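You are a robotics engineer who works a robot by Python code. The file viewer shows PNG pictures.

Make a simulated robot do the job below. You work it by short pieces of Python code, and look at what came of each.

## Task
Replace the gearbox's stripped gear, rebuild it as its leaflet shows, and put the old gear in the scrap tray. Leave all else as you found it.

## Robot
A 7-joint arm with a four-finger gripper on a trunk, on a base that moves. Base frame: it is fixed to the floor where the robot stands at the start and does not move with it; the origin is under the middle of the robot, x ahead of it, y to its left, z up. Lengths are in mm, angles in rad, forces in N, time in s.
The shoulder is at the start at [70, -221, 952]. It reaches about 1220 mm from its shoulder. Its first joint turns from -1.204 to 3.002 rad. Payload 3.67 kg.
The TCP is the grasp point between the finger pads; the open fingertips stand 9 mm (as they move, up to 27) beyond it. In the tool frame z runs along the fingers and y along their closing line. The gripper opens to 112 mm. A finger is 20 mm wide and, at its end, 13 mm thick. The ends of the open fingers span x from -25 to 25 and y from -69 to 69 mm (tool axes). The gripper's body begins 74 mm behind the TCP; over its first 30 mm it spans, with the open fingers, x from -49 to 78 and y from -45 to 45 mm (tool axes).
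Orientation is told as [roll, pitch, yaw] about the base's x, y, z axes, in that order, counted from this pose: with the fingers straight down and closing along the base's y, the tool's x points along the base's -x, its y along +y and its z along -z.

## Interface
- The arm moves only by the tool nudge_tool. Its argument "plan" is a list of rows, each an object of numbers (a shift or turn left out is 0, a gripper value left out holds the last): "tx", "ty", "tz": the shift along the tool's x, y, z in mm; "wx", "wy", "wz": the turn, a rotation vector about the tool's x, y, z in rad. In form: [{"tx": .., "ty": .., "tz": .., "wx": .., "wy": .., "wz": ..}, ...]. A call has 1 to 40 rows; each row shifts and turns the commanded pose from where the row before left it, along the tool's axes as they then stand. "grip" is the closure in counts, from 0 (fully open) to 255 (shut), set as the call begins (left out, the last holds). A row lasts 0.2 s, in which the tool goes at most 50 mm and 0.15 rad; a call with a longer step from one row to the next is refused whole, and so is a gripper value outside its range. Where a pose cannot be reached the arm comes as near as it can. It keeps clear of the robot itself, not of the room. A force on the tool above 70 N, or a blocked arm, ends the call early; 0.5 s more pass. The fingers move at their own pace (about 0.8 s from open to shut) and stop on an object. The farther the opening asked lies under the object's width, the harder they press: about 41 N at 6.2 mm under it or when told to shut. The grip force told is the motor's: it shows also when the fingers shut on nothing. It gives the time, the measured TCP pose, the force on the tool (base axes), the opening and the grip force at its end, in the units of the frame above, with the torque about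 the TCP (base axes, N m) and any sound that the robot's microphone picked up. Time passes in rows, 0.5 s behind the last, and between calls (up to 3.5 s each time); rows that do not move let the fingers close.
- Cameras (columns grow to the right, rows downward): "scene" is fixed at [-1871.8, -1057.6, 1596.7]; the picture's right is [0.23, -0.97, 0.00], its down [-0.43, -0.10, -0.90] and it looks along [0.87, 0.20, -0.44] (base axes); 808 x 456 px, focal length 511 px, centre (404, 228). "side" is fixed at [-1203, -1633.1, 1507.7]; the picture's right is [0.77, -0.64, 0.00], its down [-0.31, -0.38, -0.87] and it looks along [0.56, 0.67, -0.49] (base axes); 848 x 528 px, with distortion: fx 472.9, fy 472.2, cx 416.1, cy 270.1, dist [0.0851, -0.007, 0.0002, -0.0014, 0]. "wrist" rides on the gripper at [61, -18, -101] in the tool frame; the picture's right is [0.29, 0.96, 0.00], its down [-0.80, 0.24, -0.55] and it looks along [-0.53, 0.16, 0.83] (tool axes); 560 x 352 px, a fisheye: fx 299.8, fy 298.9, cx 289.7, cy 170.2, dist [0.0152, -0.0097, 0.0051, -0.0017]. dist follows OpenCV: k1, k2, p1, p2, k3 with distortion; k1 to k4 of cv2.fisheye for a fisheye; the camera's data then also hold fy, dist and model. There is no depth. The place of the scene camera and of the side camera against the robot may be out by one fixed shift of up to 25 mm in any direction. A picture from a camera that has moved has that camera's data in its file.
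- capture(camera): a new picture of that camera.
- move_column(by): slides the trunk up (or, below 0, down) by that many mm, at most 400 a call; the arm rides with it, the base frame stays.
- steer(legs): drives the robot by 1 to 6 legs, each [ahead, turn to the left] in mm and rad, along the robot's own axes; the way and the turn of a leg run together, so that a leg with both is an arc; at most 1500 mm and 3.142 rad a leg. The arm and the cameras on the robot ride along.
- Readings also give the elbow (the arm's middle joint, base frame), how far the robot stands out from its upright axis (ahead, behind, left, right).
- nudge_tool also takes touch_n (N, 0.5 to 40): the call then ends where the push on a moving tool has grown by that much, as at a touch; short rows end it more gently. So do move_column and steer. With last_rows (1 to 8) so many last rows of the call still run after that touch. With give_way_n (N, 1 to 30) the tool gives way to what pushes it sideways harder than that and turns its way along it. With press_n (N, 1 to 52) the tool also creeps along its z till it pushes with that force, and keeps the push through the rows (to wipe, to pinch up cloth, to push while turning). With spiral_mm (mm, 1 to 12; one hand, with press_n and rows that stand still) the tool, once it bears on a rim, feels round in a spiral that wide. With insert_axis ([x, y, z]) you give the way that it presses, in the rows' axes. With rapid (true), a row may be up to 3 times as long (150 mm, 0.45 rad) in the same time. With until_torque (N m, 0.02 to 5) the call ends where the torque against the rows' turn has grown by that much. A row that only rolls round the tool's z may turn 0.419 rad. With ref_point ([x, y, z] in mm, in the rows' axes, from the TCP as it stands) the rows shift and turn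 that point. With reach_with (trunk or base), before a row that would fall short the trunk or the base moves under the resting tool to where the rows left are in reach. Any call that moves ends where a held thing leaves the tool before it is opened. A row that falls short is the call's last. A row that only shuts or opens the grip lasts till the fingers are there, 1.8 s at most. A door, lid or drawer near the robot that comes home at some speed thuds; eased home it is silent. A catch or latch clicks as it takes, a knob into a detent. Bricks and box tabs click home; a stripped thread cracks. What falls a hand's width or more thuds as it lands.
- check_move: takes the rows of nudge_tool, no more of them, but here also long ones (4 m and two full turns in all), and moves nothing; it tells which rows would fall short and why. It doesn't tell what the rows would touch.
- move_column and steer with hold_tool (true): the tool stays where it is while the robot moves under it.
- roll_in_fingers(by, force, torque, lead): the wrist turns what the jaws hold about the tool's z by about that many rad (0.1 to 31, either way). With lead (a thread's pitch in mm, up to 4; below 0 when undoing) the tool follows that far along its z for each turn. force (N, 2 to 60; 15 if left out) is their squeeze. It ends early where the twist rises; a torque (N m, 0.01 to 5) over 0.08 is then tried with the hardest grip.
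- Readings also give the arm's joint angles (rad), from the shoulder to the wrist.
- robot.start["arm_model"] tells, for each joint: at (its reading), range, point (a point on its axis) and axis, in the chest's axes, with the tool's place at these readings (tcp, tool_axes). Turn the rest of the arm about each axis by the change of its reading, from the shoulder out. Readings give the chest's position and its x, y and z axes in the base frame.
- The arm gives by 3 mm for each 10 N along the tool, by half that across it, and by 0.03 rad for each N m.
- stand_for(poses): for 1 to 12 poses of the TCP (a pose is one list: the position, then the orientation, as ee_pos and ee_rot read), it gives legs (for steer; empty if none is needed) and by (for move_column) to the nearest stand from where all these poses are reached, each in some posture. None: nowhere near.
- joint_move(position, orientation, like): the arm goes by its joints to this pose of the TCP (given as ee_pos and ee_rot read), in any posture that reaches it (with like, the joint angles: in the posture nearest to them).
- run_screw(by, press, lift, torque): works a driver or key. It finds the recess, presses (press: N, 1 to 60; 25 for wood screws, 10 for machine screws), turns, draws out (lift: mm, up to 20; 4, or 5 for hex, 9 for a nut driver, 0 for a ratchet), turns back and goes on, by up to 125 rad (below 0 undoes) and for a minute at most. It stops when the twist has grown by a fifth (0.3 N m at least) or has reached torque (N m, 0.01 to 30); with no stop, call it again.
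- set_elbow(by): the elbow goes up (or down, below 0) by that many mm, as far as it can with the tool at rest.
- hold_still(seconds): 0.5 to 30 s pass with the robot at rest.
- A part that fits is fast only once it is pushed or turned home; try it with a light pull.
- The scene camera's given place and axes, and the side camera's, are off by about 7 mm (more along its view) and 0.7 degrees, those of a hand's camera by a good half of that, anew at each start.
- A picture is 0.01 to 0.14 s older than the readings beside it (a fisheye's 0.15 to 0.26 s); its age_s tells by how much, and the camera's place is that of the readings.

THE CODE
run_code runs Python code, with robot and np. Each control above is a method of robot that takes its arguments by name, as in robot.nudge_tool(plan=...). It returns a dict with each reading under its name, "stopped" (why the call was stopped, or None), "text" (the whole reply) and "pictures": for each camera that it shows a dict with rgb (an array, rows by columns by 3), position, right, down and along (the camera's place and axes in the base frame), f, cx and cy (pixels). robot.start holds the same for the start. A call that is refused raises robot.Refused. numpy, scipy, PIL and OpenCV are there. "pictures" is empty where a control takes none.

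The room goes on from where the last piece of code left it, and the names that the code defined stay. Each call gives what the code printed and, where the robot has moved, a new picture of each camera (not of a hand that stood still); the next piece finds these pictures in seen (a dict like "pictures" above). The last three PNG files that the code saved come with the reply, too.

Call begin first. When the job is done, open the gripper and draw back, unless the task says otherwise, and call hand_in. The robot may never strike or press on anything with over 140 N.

Request:
begin()

```text
The code runs in /workdir/runs/start0.
time_s: 0.0
ee_pos: [635.1, -45.8, 1124.6]
ee_rot: [0.0, -0.002, 0.001]
force: [0.1, -0.4, -0.2]
moment: [0.03, -0.01, -0.03]
opening: 111.9
finger_force: 0.1
joint angles: [2.96, 0.01, 0.358, 1.716, -0.077, -1.26, 0.375]
elbow: [198.3, -213.4, 1458.0]
trunk travel left (down, up): [-400.0, 440.0]
robot x, y, heading: [-0.9, 0.3, 0.002]
stands out: [693.0, 280.0, 300.0, 300.0]
chest position: [-0.6, -0.1, 951.0]
chest axes: [[1.0, 0.0, -0.0001], [0.0, 1.0, 0.0002], [0.0001, -0.0002, 1.0]]
at 0 s; pictures: scene, wrist, side
```

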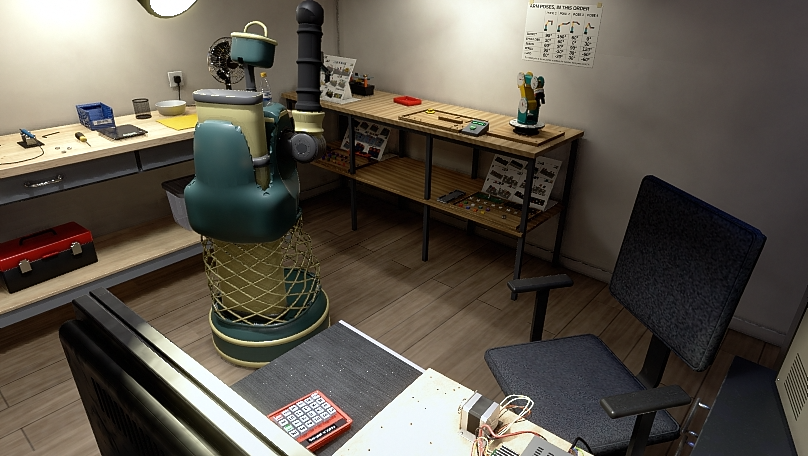

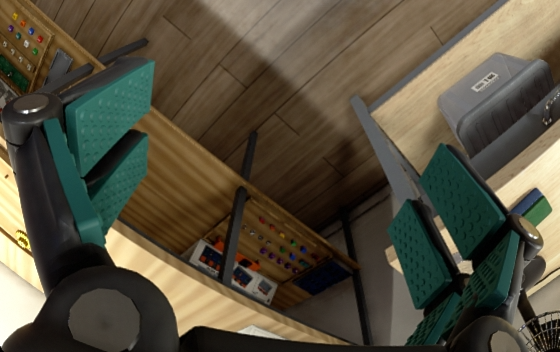

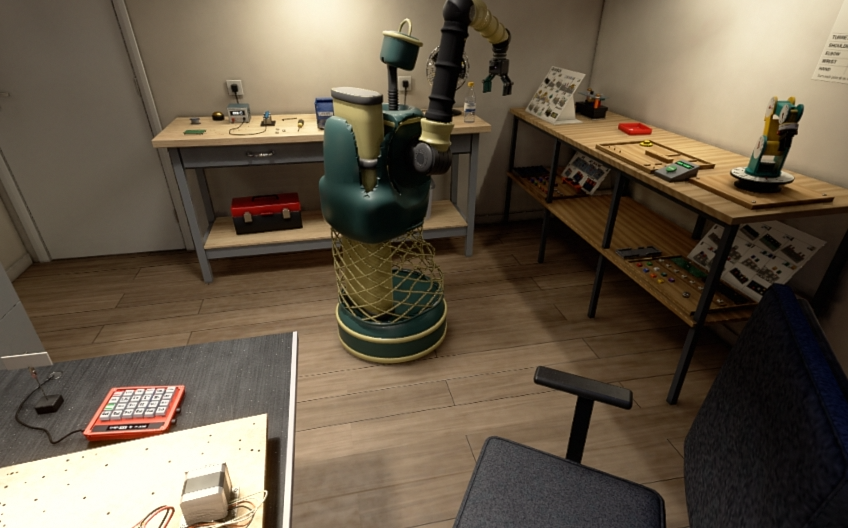

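```python
from PIL import Image
import cv2, json
print(robot.start.keys())
print(robot.start['arm_model'])
P=robot.start['pictures']
for k,v in P.items():
    print(k,{a:b for a,b in v.items() if a!='rgb'})
def crop(rgb,x0,y0,x1,y1,s,name):
    im=Image.fromarray(rgb[y0:y1,x0:x1]).resize((int((x1-x0)*s),int((y1-y0)*s)),Image.BICUBIC); im.save(name)
crop(P['scene']['rgb'],280,30,480,180,5,'a.png')
crop(P['side']['rgb'],490,40,720,200,5,'b.png')
```

```text
dict_keys(['stopped', 'text', 'time_s', 'ee_pos', 'ee_rot', 'force', 'moment', 'opening', 'finger_force', 'joint angles', 'elbow', 'trunk travel left (down, up)', 'robot x, y, heading', 'stands out', 'chest position', 'chest axes', 'pictures', 'arm_model'])
{'at': [2.96008, 0.01117, 0.35849, 1.71514, -0.07732, -1.26083, 0.37507], 'range': [[-1.15192, 2.96706], [-0.40143, 2.56563], [-2.56563, 2.56563], [0.03491, 2.51327], [-2.86234, 2.86234], [-2.00713, 2.00713], [-3.00197, 3.00197]], 'point': [[69.9, -136.0, 0.1], [69.9, -221.3, 0.1], [98.0, -223.0, 153.6], [197.4, -214.1, 505.5], [344.9, -159.1, 493.4], [634.2, -45.3, 393.9], [634.2, -45.3, 338.9]], 'axis': [[0.0, -1.0, 0.0002], [0.9836, 0.0, -0.1805], [0.1804, -0.0109, 0.9835], [-0.3433, 0.9364, 0.0734], [0.8862, 0.3488, -0.305], [0.3663, -0.9305, 0.0002], [0.0001, -0.0002, -1.0]], 'slides': [False, False, False, False, False, False, False], 'tcp': [634.2, -45.3, 172.4], 'tool_axes': [[-1.0, 0.0001, -0.0001], [0.0001, 1.0, -0.0002], [0.0001, -0.0002, -1.0]]}
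scene {'position': array([-1871.8, -1057.6,  1596.7]), 'right': array([ 0.2258, -0.9742,  0.    ]), 'down': array([-0.4297, -0.0996, -0.8975]), 'along': array([ 0.8743,  0.2027, -0.4411]), 'f': 511.1, 'cx': 404.0, 'cy': 228.0, 'age_s': 0.112}
wrist {'position': array([ 574.3,  -64.1, 1223.9]), 'right': array([-2.873e-01,  9.578e-01,  6.000e-04]), 'down': array([0.7976, 0.239 , 0.5539]), 'along': array([ 0.5304,  0.1596, -0.8325]), 'f': 299.8, 'cx': 289.7, 'cy': 170.2, 'fy': 298.9, 'dist': array([ 0.0152, -0.0097,  0.0051, -0.0017]), 'model': 'fisheye', 'age_s': 0.175}
side {'position': array([-1203. , -1633.1,  1507.7]), 'right': array([ 0.7665, -0.6422,  0.    ]), 'down': array([-0.3142, -0.375 , -0.8721]), 'along': array([ 0.5601,  0.6685, -0.4893]), 'f': 472.9, 'cx': 416.1, 'cy': 270.1, 'fy': 472.2, 'dist': array([ 0.0851, -0.007 ,  0.0002, -0.0014,  0.    ]), 'model': 'radial', 'age_s': 0.072}
at 0 s; pictures: a.png, b.png
```

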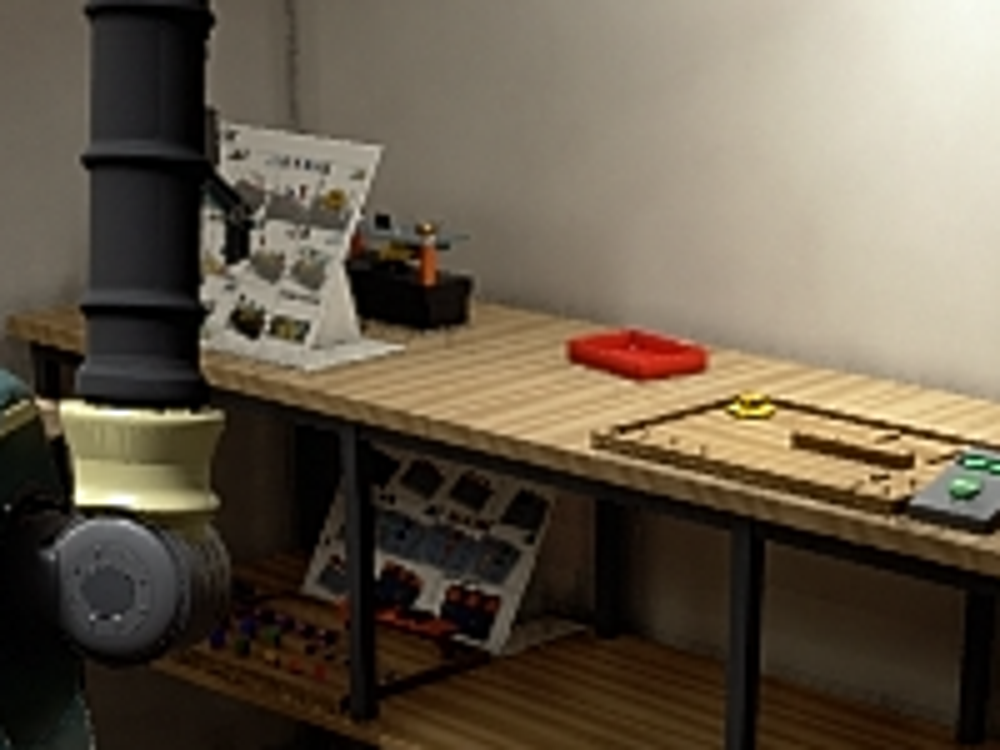

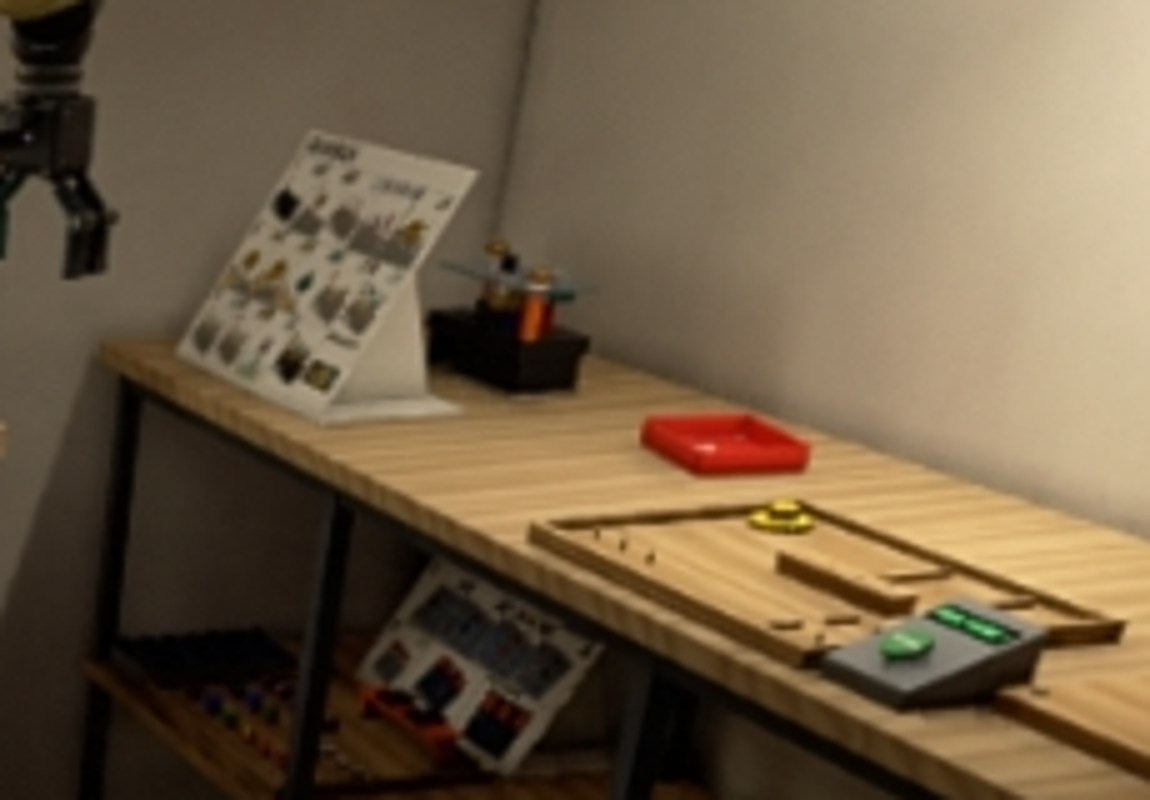

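```python
from scipy.spatial.transform import Rotation as Rot
np.set_printoptions(precision=3,suppress=True,linewidth=160)
def camR(c): return np.array([c['right'],c['down'],c['along']]).T
def camK(c): return np.array([[c['f'],0,c['cx']],[0,c.get('fy',c['f']),c['cy']],[0,0,1.]])
def ray(c,u,v):
    p=np.array([[[u,v]]],float); m=c.get('model')
    if m=='fisheye': n=cv2.fisheye.undistortPoints(p,camK(c),np.array(c['dist'],float))[0,0]
    elif m=='radial': n=cv2.undistortPoints(p,camK(c),np.array(c['dist'],float))[0,0]
    else: n=np.array([(u-c['cx'])/c['f'],(v-c['cy'])/c['f']])
    d=camR(c)@np.array([n[0],n[1],1]); return np.array(c['position'],float),d/np.linalg.norm(d)
def proj(c,X):
    X=np.atleast_2d(np.array(X,float)); q=(X-c['position'])@camR(c); m=c.get('model')
    if m=='fisheye':
        r=np.hypot(q[:,0],q[:,1]); th=np.arctan2(r,q[:,2]); k=c['dist']
        td=th*(1+k[0]*th**2+k[1]*th**4+k[2]*th**6+k[3]*th**8); s=td/np.maximum(r,1e-9)
        return np.c_[c['f']*q[:,0]*s+c['cx'],c['fy']*q[:,1]*s+c['cy']]
    if m=='radial':
        return cv2.projectPoints(q,np.zeros(3),np.zeros(3),camK(c),np.array(c['dist'],float))[0][:,0]
    return np.c_[c['f']*q[:,0]/q[:,2]+c['cx'],c['f']*q[:,1]/q[:,2]+c['cy']]
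def tri(obs):
    A=np.zeros((3,3));b=np.zeros(3);rs=[]
    for c,u,v in obs:
        o,d=ray(c,u,v);M=np.eye(3)-np.outer(d,d);A+=M;b+=M@o;rs.append((o,M))
    X=np.linalg.solve(A,b);return X,np.array([np.linalg.norm(M@(X-o)) for o,M in rs])
def onz(c,u,v,z):
    o,d=ray(c,u,v);return o+d*(z-o[2])/d[2]
S,D=P['scene'],P['side']
def A_(x,y):return (S,280+x/5-.4,30+y/5-.4)
def B_(x,y):return (D,490+x/5-.4,40+y/5-.4)
for n,a,b in [('benchcorner',(8,317),(100,345)),('leaf TR',(383,147),(478,170)),('leaf BR',(305,370),(322,420)),('tray',(637,345),(725,435)),('gear',(750,405),(782,515)),('nut',(427,228),(540,275)),('board c',(592,437),(530,525)),('boxc',(430,328),(520,392))]:
    print(n,tri([A_(*a),B_(*b)]))
for n,a,b in [('bench near front corner',(533,150),(725,213)),('leg',(514,298),(671,403))]:
    print(n,tri([(S,*a),(D,*b)]))
for uv in [(153,141),(490,126),(178,118)]: print(onz(D,*uv,880))
for uv in [(208,281),(470,255),(506,224),(540,262),(591,317),(671,403)]: print('floor',onz(D,*uv,0))
```

```text
benchcorner (array([1593.183,  661.138,  840.239]), array([0.834, 0.834]))
leaf TR (array([1483.555,   43.331, 1120.072]), array([9.863, 9.863]))
leaf BR (array([1384.411,  133.244,  842.841]), array([8.385, 8.385]))
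tray (array([1548.048, -285.663,  864.098]), array([10.16, 10.16]))
gear (array([1289.616, -489.514,  854.391]), array([11.973, 11.973]))
nut (array([1653.359,   39.467,  988.062]), array([9.241, 9.241]))
board c (array([1086.656, -334.532,  852.85 ]), array([10.603, 10.603]))
boxc (array([1669.294,   45.032,  846.936]), array([9.785, 9.785]))
bench near front corner (array([  597.582, -1125.271,   853.486]), array([9.844, 9.844]))
leg (array([  759.962, -1120.742,  -122.047]), array([0.772, 0.772]))
[-642.837 1077.264  880.   ]
[950.699 265.767 880.   ]
[-379.309 1558.783  880.   ]
floor [-546.995 1144.188    0.   ]
floor [945.149 351.327   0.   ]
floor [1540.654  541.308    0.   ]
floor [1229.374  -20.432    0.   ]
floor [ 920.504 -592.985    0.   ]
floor [  611.976 -1159.605     0.   ]
at 0 s; pictures: none, as the robot has not moved
```

```python
R0=np.diag([-1.,1,-1])
def rpy2R(r): return Rot.from_euler('xyz',r).as_matrix()@R0
def R2rpy(R): return Rot.from_matrix(R@R0).as_euler('xyz')
last=dict(robot.start)
def upd(r,show=True):
    global last
    last=r
    if show:
        print('t',r['time_s'],'pos',r['ee_pos'],'rot',r['ee_rot'],'F',r['force'],'M',r['moment'],'open',r['opening'],'ff',r['finger_force'],'stop',r['stopped'])
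        ex=[l for l in r['text'].split('\n') if not any(l.startswith(k) for k in ['time_s','ee_pos','ee_rot','force:','moment','opening','finger_force','joint angles','elbow','trunk travel','robot x','stands out','chest'])]
        ex=[l for l in ex if l.strip()]
        if ex: print('   ',ex)
    return r
def cur(): return np.array(last['ee_pos'],float),rpy2R(last['ee_rot'])
def rows_to(p0,Ra,p1,Rb,step=40,astep=0.12,nmin=1):
    rv=Rot.from_matrix(Ra.T@Rb).as_rotvec()
    n=int(max(nmin,np.ceil(np.linalg.norm(p1-p0)/step),np.ceil(np.linalg.norm(rv)/astep)))
    rows=[];R=Ra.copy();dR=Rot.from_rotvec(rv/n).as_matrix()
    for i in range(n):
        t=R.T@((p1-p0)/n); w=rv/n
        rows.append(dict(tx=float(t[0]),ty=float(t[1]),tz=float(t[2]),wx=float(w[0]),wy=float(w[1]),wz=float(w[2])));R=R@dR
    return rows
def goto(p=None,R=None,step=40,astep=0.12,check=True,show=True,**kw):
    p0,Ra=cur(); p=p0 if p is None else np.array(p,float); R=Ra if R is None else R
    rows=rows_to(p0,Ra,p,R,step,astep)
    for i in range(0,len(rows),40):
        r=upd(robot.nudge_tool(plan=rows[i:i+40],**kw),show)
        if r['stopped']: break
    return r
def chk(p=None,R=None):
    p0,Ra=cur(); p=p0 if p is None else np.array(p,float); R=Ra if R is None else R
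    n=rows_to(p0,Ra,p,R,100,0.3)
    r=robot.check_move(plan=n); print(r['text']); return r
def Rz(a): return Rot.from_euler('z',a).as_matrix()
TH=np.radians(-29.1)
BU=Rz(TH)
def B(u,w,z): return BU@np.array([u,w,z],float)
def toB(p): return np.array(p,float)@BU
CAMP=np.array([61,-18,-101.])
c=P['wrist']; p0,Ra=cur(); CAMR=Ra.T@camR(c); print(CAMR, Ra.T@(c['position']-p0))
def cap(name='wrist'):
    r=robot.capture(camera=name); return r['pictures'][name]
def show(c,name,s=2,rot=True,box=None):
    im=c['rgb']
    if box: im=im[box[1]:box[3],box[0]:box[2]]
    im=cv2.resize(im,None,fx=s,fy=s,interpolation=cv2.INTER_CUBIC)
    if rot: im=im[::-1,::-1]
    Image.fromarray(np.ascontiguousarray(im)).save(name)
upd(robot.move_column(by=200))
p,R=cur()
R1=rpy2R([0,-0.55,-0.2])
chk(p+[80,0,0],R1)
```

```text
[[ 0.286 -0.799 -0.529]
 [ 0.958  0.238  0.159]
 [-0.001 -0.552  0.834]] [ 60.62  -18.239 -99.421]
t 3.0 pos [634.0, -45.6, 1323.2] rot [0.0, -0.002, 0.001] F [0.4, -0.3, -0.2] M [0.06, 0.01, -0.02] open 111.9 ff 0.0 stop None
every row is in reach
at 3 s; pictures: scene, wrist, side
```

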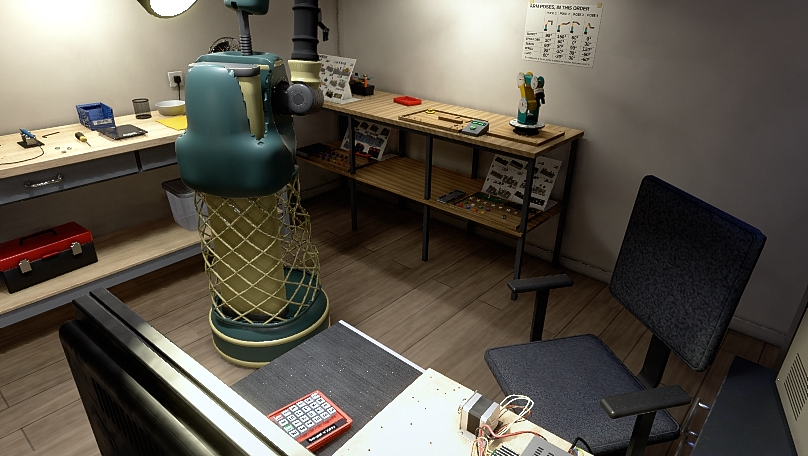

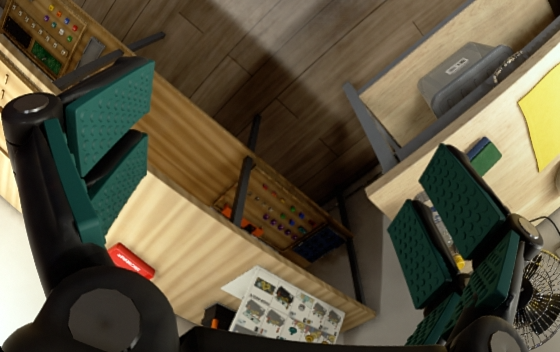

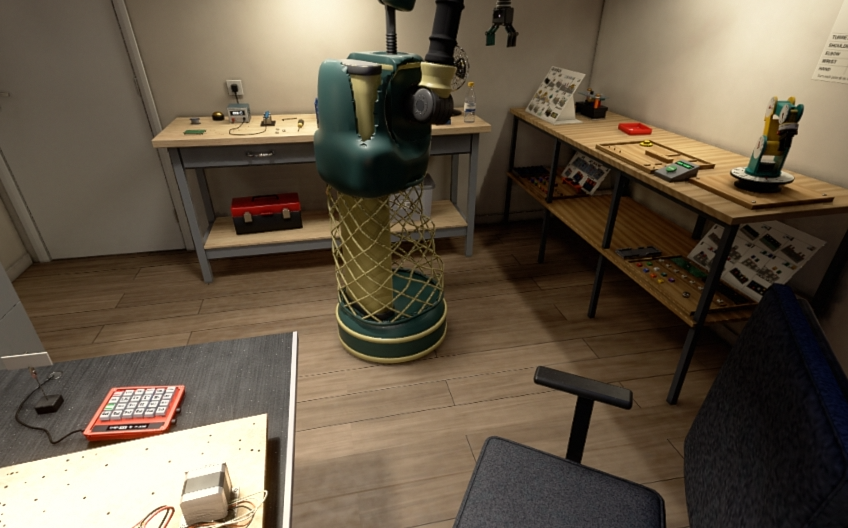

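```python
p,R=cur()
goto(p+[250,-60,30],rpy2R([0,-0.55,-0.35]))
c1=cap(); show(c1,'a.png',2.5)
print(last['joint angles'])
```

```text
t 5.0 pos [883.8, -106.7, 1353.6] rot [-0.002, -0.55, -0.346] F [-0.1, 0.8, 0.3] M [-0.01, 0.03, -0.01] open 111.9 ff 0.0 stop None
    ["joints allow a turn about the tool's z of: [0.524, -4.189]"]
[2.744, -0.171, 0.089, 1.375, -0.187, -0.878, 0.609]
at 5 s; pictures: scene, wrist, side, a.png
```

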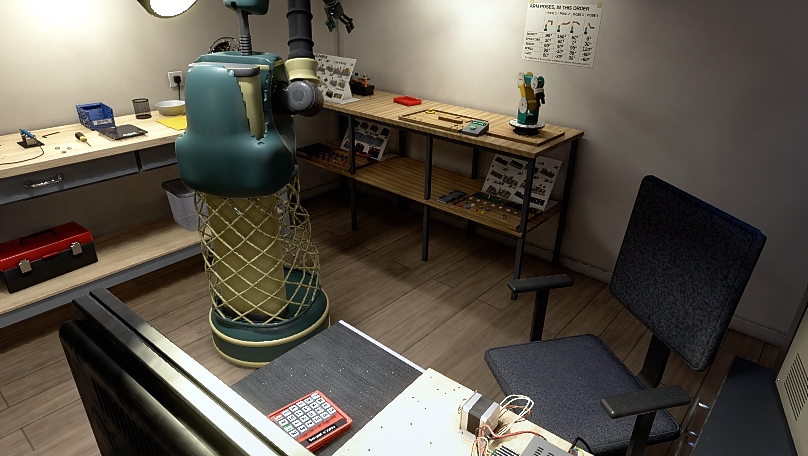

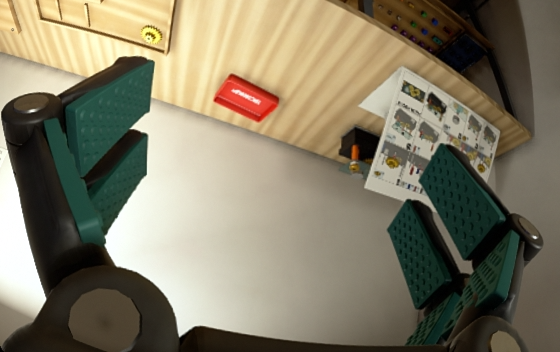

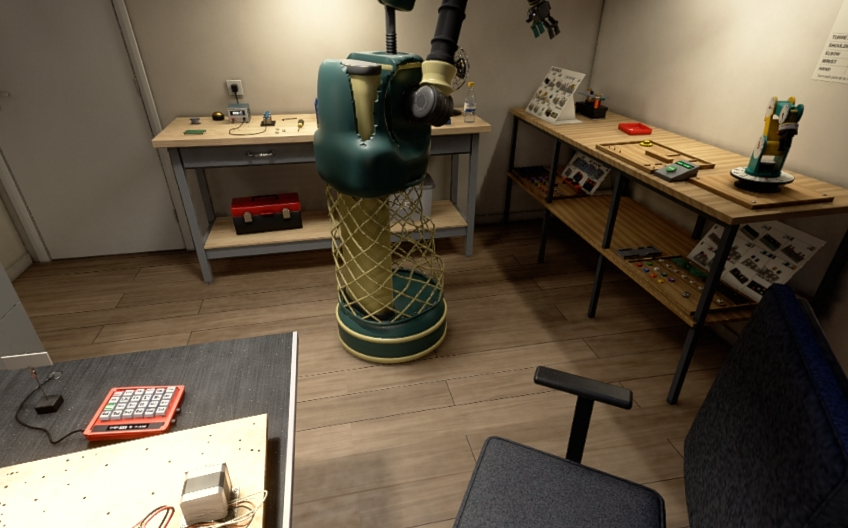

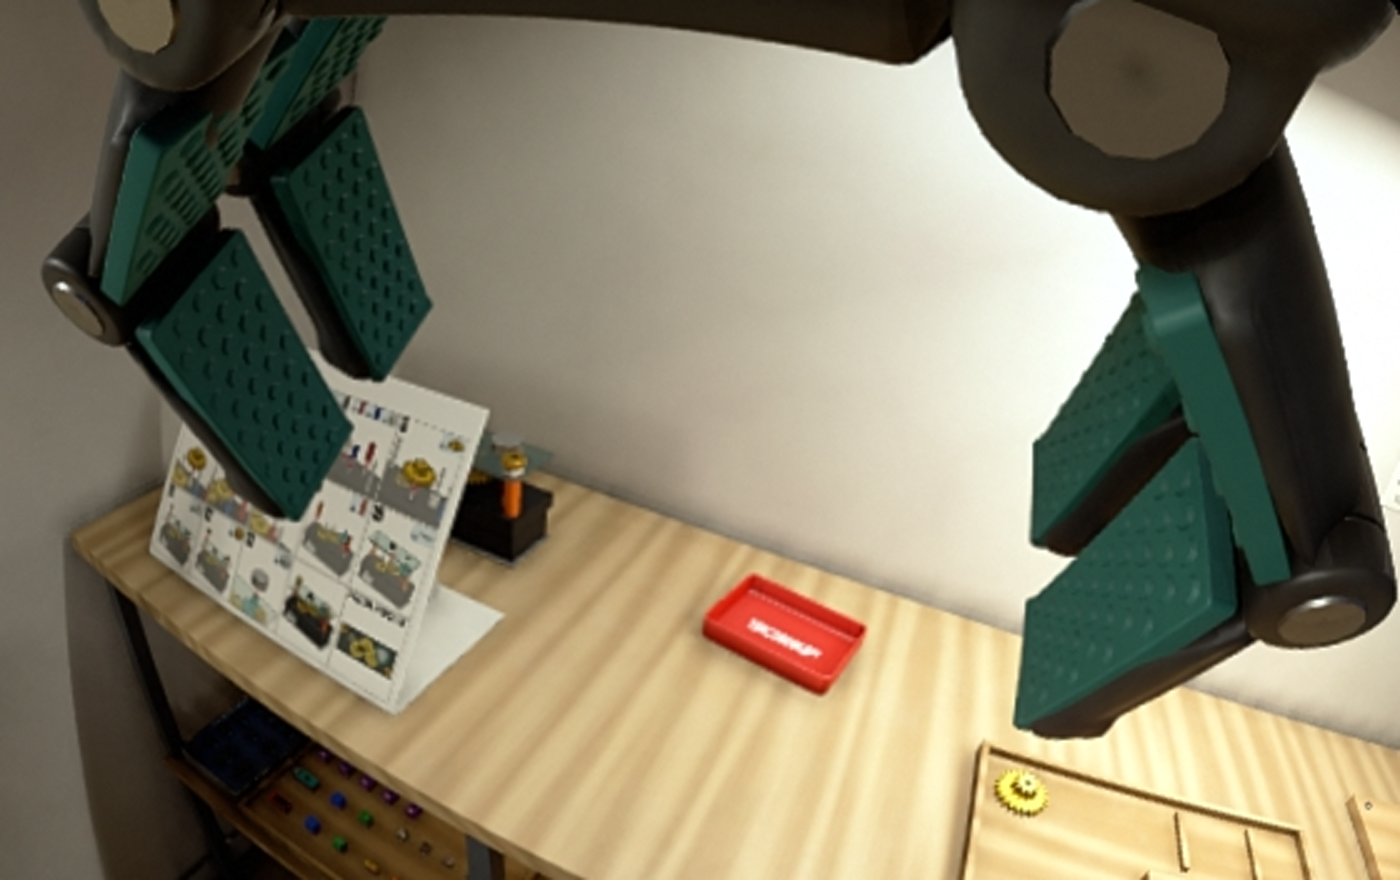

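```python
W0=P['wrist']
def up(c,x,y,s=2.5): return (c,559-(x+.5)/s+.5,351-(y+.5)/s+.5)
print('other corner',toB(tri([(W0,385,256),(D,490,125)])[0]),tri([(W0,385,256),(D,490,125)])[1])
print('other leg foot',toB(onz(W0,358,98,0)),toB(onz(D,470,255,0)))
for uv in [(253,132),(148,42),(345,208)]: print('leg',toB(onz(W0,*uv,0)))
for n,a,b in [('corner',(70,537),(100,345)),('leaf TR',(490,410),(478,170)),('leaf BR',(392,712),(322,420)),('leaf BL',(150,552),(177,355)),('gear',(1020,790),(782,515)),('nut',(513,458),(540,275)),('boxc',(510,562),(520,392)),('stand',(503,615),(462,410))]:
    X,e=tri([up(c1,*a),B_(*b)]); print(n,toB(X),e, toB(onz(*up(c1,*a),845)))
for a in [(750,572),(866,625),(828,692),(703,630),(540,465),(1000,630),(400,770),(985,745)]: print(a,toB(onz(*up(c1,*a),845)))
```

```text
other corner [681.589 619.45  902.858] [6.824 6.824]
other leg foot [622.606 743.363   0.   ] [654.982 766.639   0.   ]
leg [1073.815  540.299    0.   ]
leg [1074.066  -84.785    0.   ]
leg [1057.276 1195.696    0.   ]
corner [1009.618 1192.251  872.334] [2.112 2.112] [1026.132 1236.436  845.   ]
leaf TR [1211.832  646.015 1143.496] [2.451 2.451] [1757.247 1033.756  845.   ]
leaf BR [1074.944  653.405  882.692] [2.208 2.208] [1097.706  679.064  845.   ]
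leaf BL [1065.785 1060.837  881.478] [2.015 2.015] [1091.688 1112.974  845.   ]
gear [1279.457   86.775  896.384] [4.193 4.193] [1328.982   67.662  845.   ]
nut [1348.864  709.028 1019.648] [1.218 1.218] [1628.618  892.356  845.   ]
boxc [1342.978  698.906  888.653] [4.858 4.858] [1387.547  731.366  845.   ]
stand [1249.94   649.483  886.676] [1.089 1.089] [1293.828  677.534  845.   ]
(750, 572) [1559.311  461.618  845.   ]
(866, 625) [1532.634  290.493  845.   ]
(828, 692) [1381.595  305.71   845.   ]
(703, 630) [1407.513  470.344  845.   ]
(540, 465) [1637.111  845.542  845.   ]
(1000, 630) [1625.386  107.452  845.   ]
(400, 770) [1044.816  625.373  845.   ]
(985, 745) [1382.773  114.378  845.   ]
at 5 s; pictures: none, as the robot has not moved
```

```python
goto([600,-150,1330],rpy2R([0,0,-0.2]))
tgt=B(630,260,0); h=np.arctan2(tgt[1],tgt[0]); print(tgt,h)
upd(robot.steer(legs=[[0,float(h)],[float(np.hypot(*tgt[:2])),0]]))
print(last['robot x, y, heading'],toB(list(last['robot x, y, heading'][:2])+[0]),last['stands out'],last['joint angles'])
```

```text
t 7.5 pos [598.2, -146.0, 1331.6] rot [0.005, -0.003, -0.203] F [-0.9, 0.3, 0.0] M [0.0, -0.04, -0.01] open 111.9 ff 0.1 stop None
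    ["joints allow a turn about the tool's z of: [2.094, -4.363]"]
[676.924 -79.211   0.   ] -0.11648568420513952
t 11.9 pos [1256.0, -292.5, 1331.8] rot [0.006, -0.005, -0.313] F [-0.4, 0.5, -0.7] M [-0.03, -0.02, -0.04] open 111.9 ff 0.1 stop None
[681.6, -78.8, -0.116] [633.886 262.633   0.   ] [657.0, 280.0, 300.0, 479.0] [2.964, 0.363, 0.494, 1.834, -0.412, -1.333, 0.766]
at 12 s; pictures: scene, wrist, side
```

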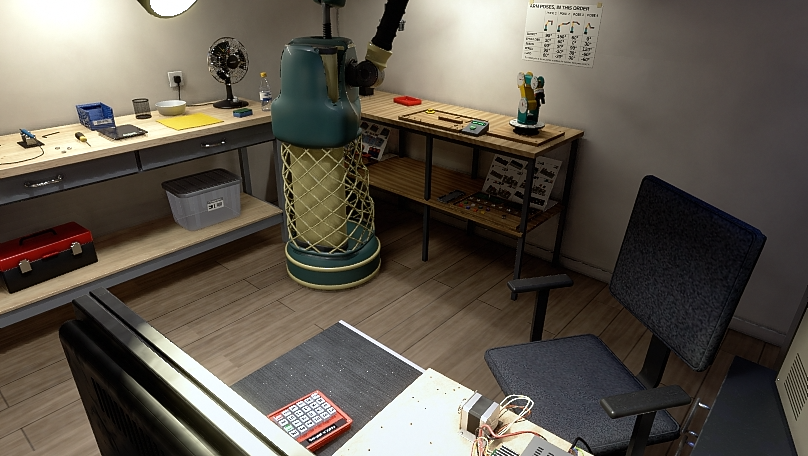

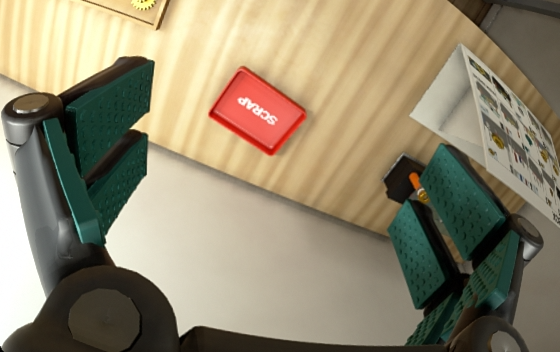

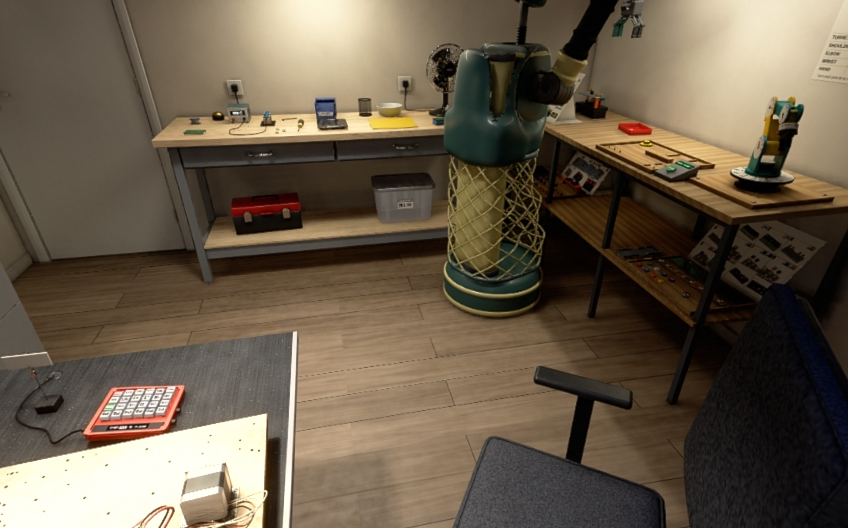

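```python
c2=seen['wrist']
upd(robot.steer(legs=[[0,0.70]]))
print(last['robot x, y, heading'],toB(list(last['robot x, y, heading'][:2])+[0]),last['stands out'],last['joint angles'], toB(last['ee_pos']))
```

```text
t 14.3 pos [1258.4, 134.1, 1330.6] rot [0.004, -0.004, 0.392] F [0.1, 0.3, 0.0] M [0.0, 0.01, 0.0] open 111.9 ff 0.0 stop None
[682.0, -78.6, 0.597] [634.139 263.002   0.   ] [658.0, 280.0, 300.0, 479.0] [2.964, 0.361, 0.492, 1.834, -0.412, -1.333, 0.764] [1034.337  729.177 1330.6  ]
at 14 s; pictures: scene, wrist, side
```

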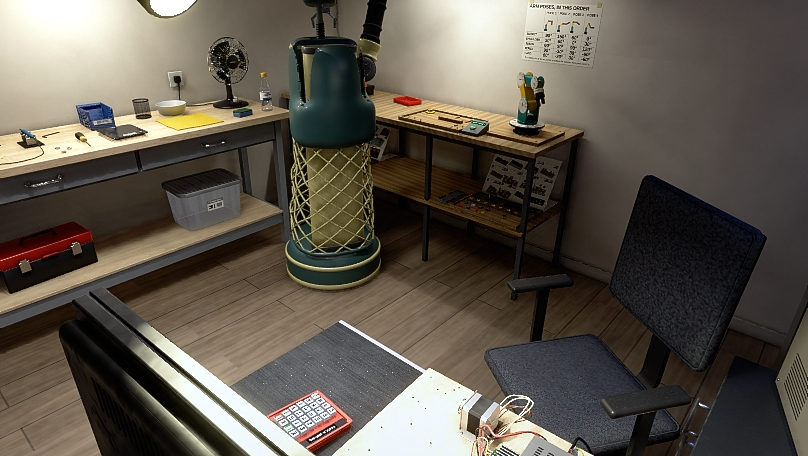

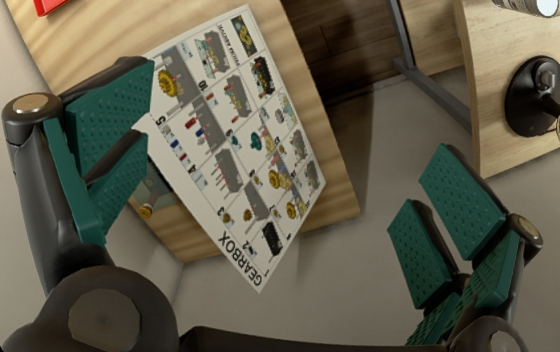

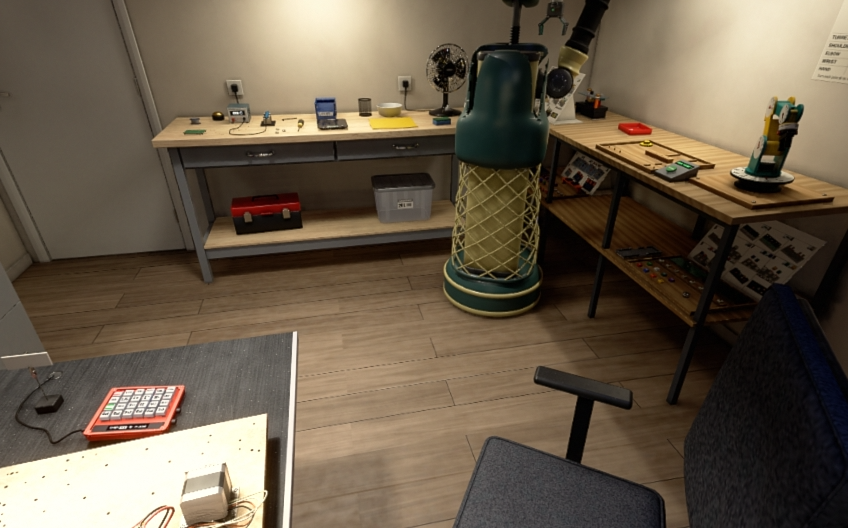

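```python
c3=seen['wrist']
L={}
L['TR']=tri([up(c1,490,410),(c2,478,155)]) 
L['BR']=tri([up(c1,392,712),(c2,460,43),(c3,247,3)])
L['BL']=tri([up(c1,150,552),(c3,327,183)])
L['TL']=tri([(c3,259,293),B_(312,131)])
L['corner']=tri([up(c1,70,537),(c3,360,211)])
L['stand']=tri([up(c1,503,615),(c2,410,112)])
for k,v in L.items(): print(k,toB(v[0]),v[1])
print(toB(onz(c3,477,172,900)),toB(onz(c3,455,0,900)))
def campose(cpos,az,el,roll=0):
    # camera at cpos (bench frame), azimuth az, looking el below the horizon; picture upside down
    a=np.array([np.cos(az)*np.cos(el),np.sin(az)*np.cos(el),-np.sin(el)]); r=np.array([-np.sin(az),np.cos(az),0]); d=np.cross(a,r)
    Rc=BU@np.array([r,d,a]).T@Rz(roll); R=Rc@CAMR.T
    U,_,Vt=np.linalg.svd(R);R=U@Vt
    return BU@np.array(cpos,float)-R@CAMP,R
def look(tg,dist,az,el,roll=0):
    a=np.array([np.cos(az)*np.cos(el),np.sin(az)*np.cos(el),-np.sin(el)])
    return campose(np.array(tg,float)-a*dist,az,el,roll)
p,R=look([1141,857,1012],300,0.25,0.62); print(toB(p),R2rpy(R)); chk(p,R)
```

```text
TR [1221.665  647.388 1129.682] [9.056 9.056]
BR [1081.673  659.744  873.352] [2.615 1.053 3.213]
BL [1081.797 1092.919  859.418] [0.769 0.769]
TL [1219.914 1071.037 1141.941] [6.09 6.09]
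corner [1026.001 1227.27   848.01 ] [3.208 3.208]
stand [1264.818  657.95   873.283] [0.512 0.512]
[ 713.45  1178.195  900.   ] [721.617 765.063 900.   ]
[ 997.051  819.895 1114.73 ] [ 0.108 -0.35  -0.568]
every row is in reach
at 14 s; pictures: scene, wrist, side
```

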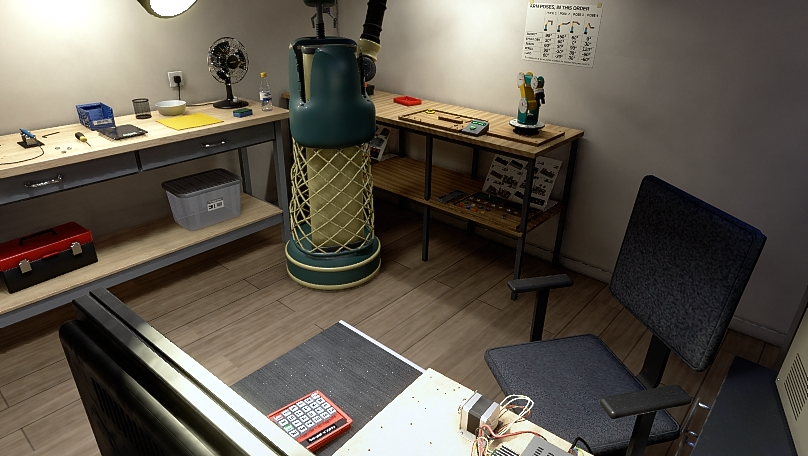

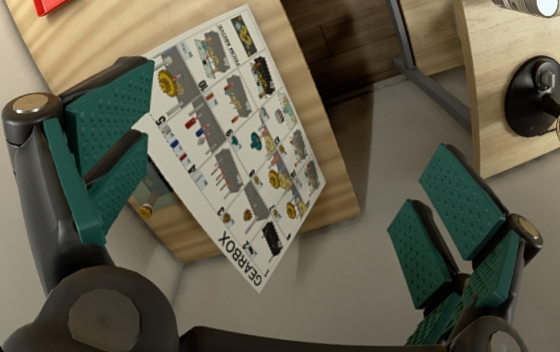

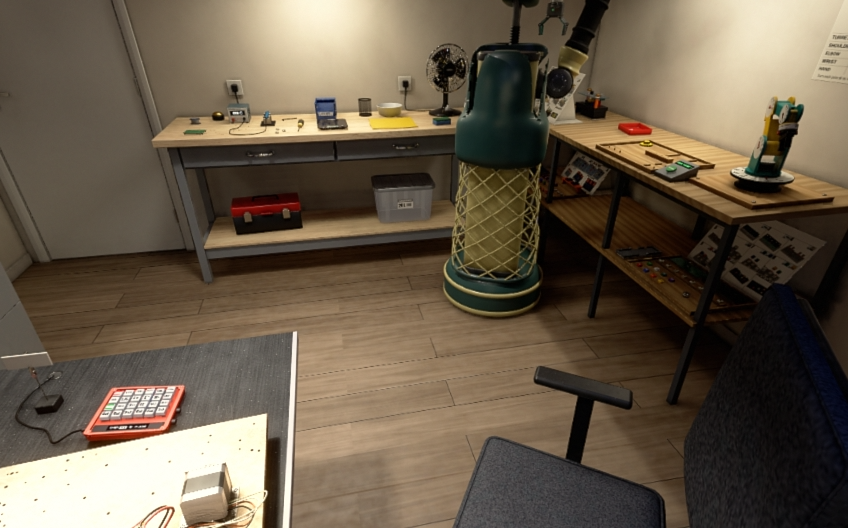

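```python
goto(p,R)
print(last['joint angles'],toB(last['elbow']))
c4=cap(); show(c4,'a.png',3)
```

```text
t 17.3 pos [1268.2, 234.6, 1113.0] rot [0.106, -0.351, -0.566] F [-0.3, 0.3, 0.2] M [-0.03, 0.03, -0.02] open 111.9 ff 0.1 stop None
    ["joints allow a turn about the tool's z of: [1.047, -5.411]"]
[2.782, -0.037, 0.417, 1.997, -0.667, -0.796, 2.012] [ 925.286  428.944 1624.8  ]
at 17 s; pictures: scene, wrist, side, a.png
```

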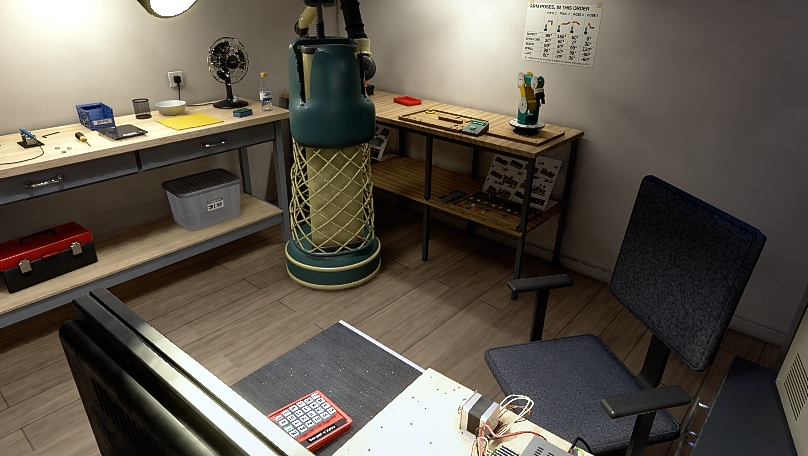

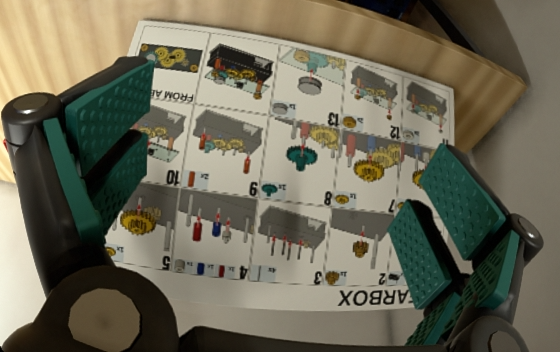

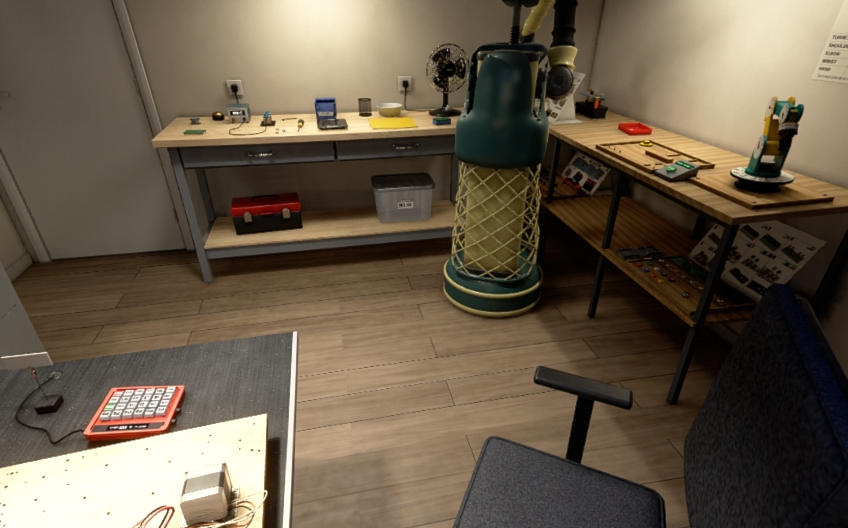

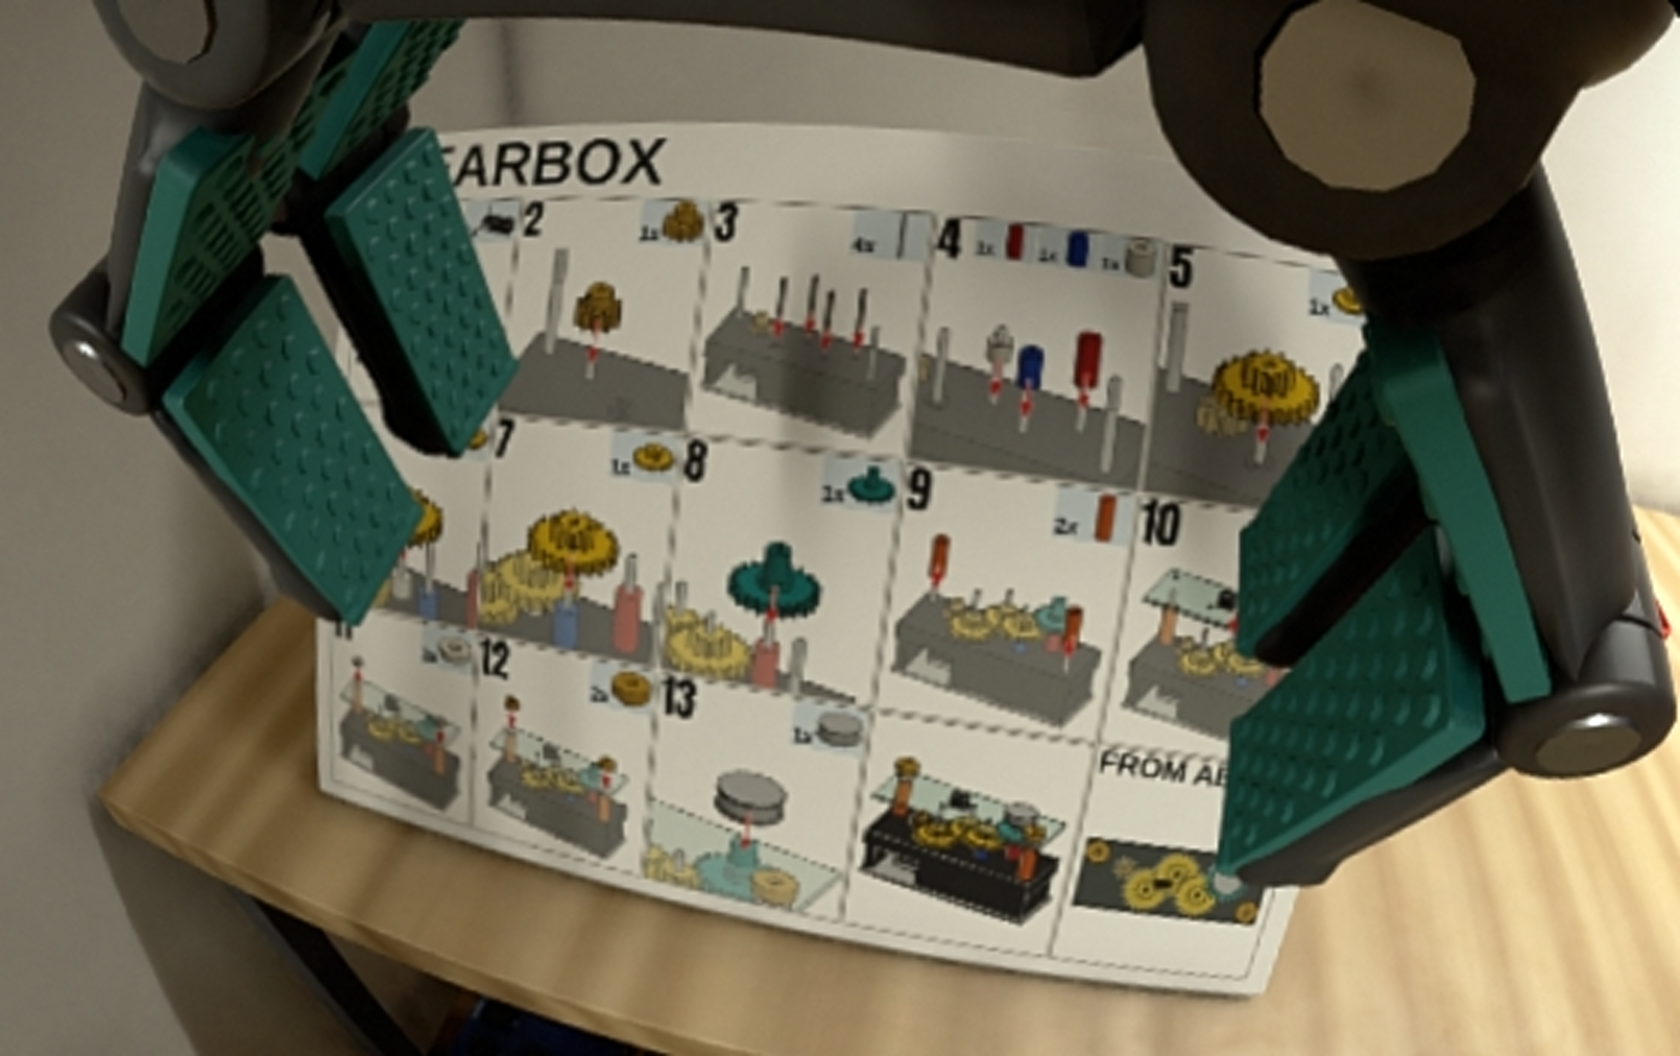

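```python
LB=np.array([1082,0,865.]);LT=np.array([1220,0,1135.])
def leafpt(w,s): return LB+(LT-LB)*s+[0,w,0]
LP=[]
for w,s in [(1000,.68),(870,.68),(740,.68),(740,.3),(870,.3),(1000,.3)]:
    p,R=look(leafpt(w,s),205,0.05,0.58)
    r=goto(p,R,show=False); print(toB(r['ee_pos']),r['stopped'],np.linalg.norm(p-r['ee_pos']))
    if r['stopped']: break
    robot.hold_still(seconds=0.5)
    LP.append(cap())
def tile(cs,box,s,name,rot=True):
    ims=[cv2.resize(c['rgb'][box[1]:box[3],box[0]:box[2]],None,fx=s,fy=s,interpolation=cv2.INTER_CUBIC) for c in cs]
    if rot: ims=[i[::-1,::-1] for i in ims]
    Image.fromarray(np.hstack(ims)).save(name)
tile(LP[0:2],(130,0,430,330),3,'a.png');tile(LP[2:4],(130,0,430,330),3,'b.png');tile(LP[4:6],(130,0,430,330),3,'c.png')
```

```text
[1104.787  996.366 1092.3  ] None 2.255239599713829
[1099.5    865.015 1097.9  ] None 5.776979602484456
[1104.35   738.275 1093.9  ] None 2.8443476060989465
[1048.988  736.988  989.1  ] None 2.2675382127498227
[1050.141  863.635  991.2  ] None 2.441700721481312
[1051.687  995.537  990.   ] None 1.5726460132620712
at 30 s; pictures: scene, wrist, side, a.png, b.png, c.png
```

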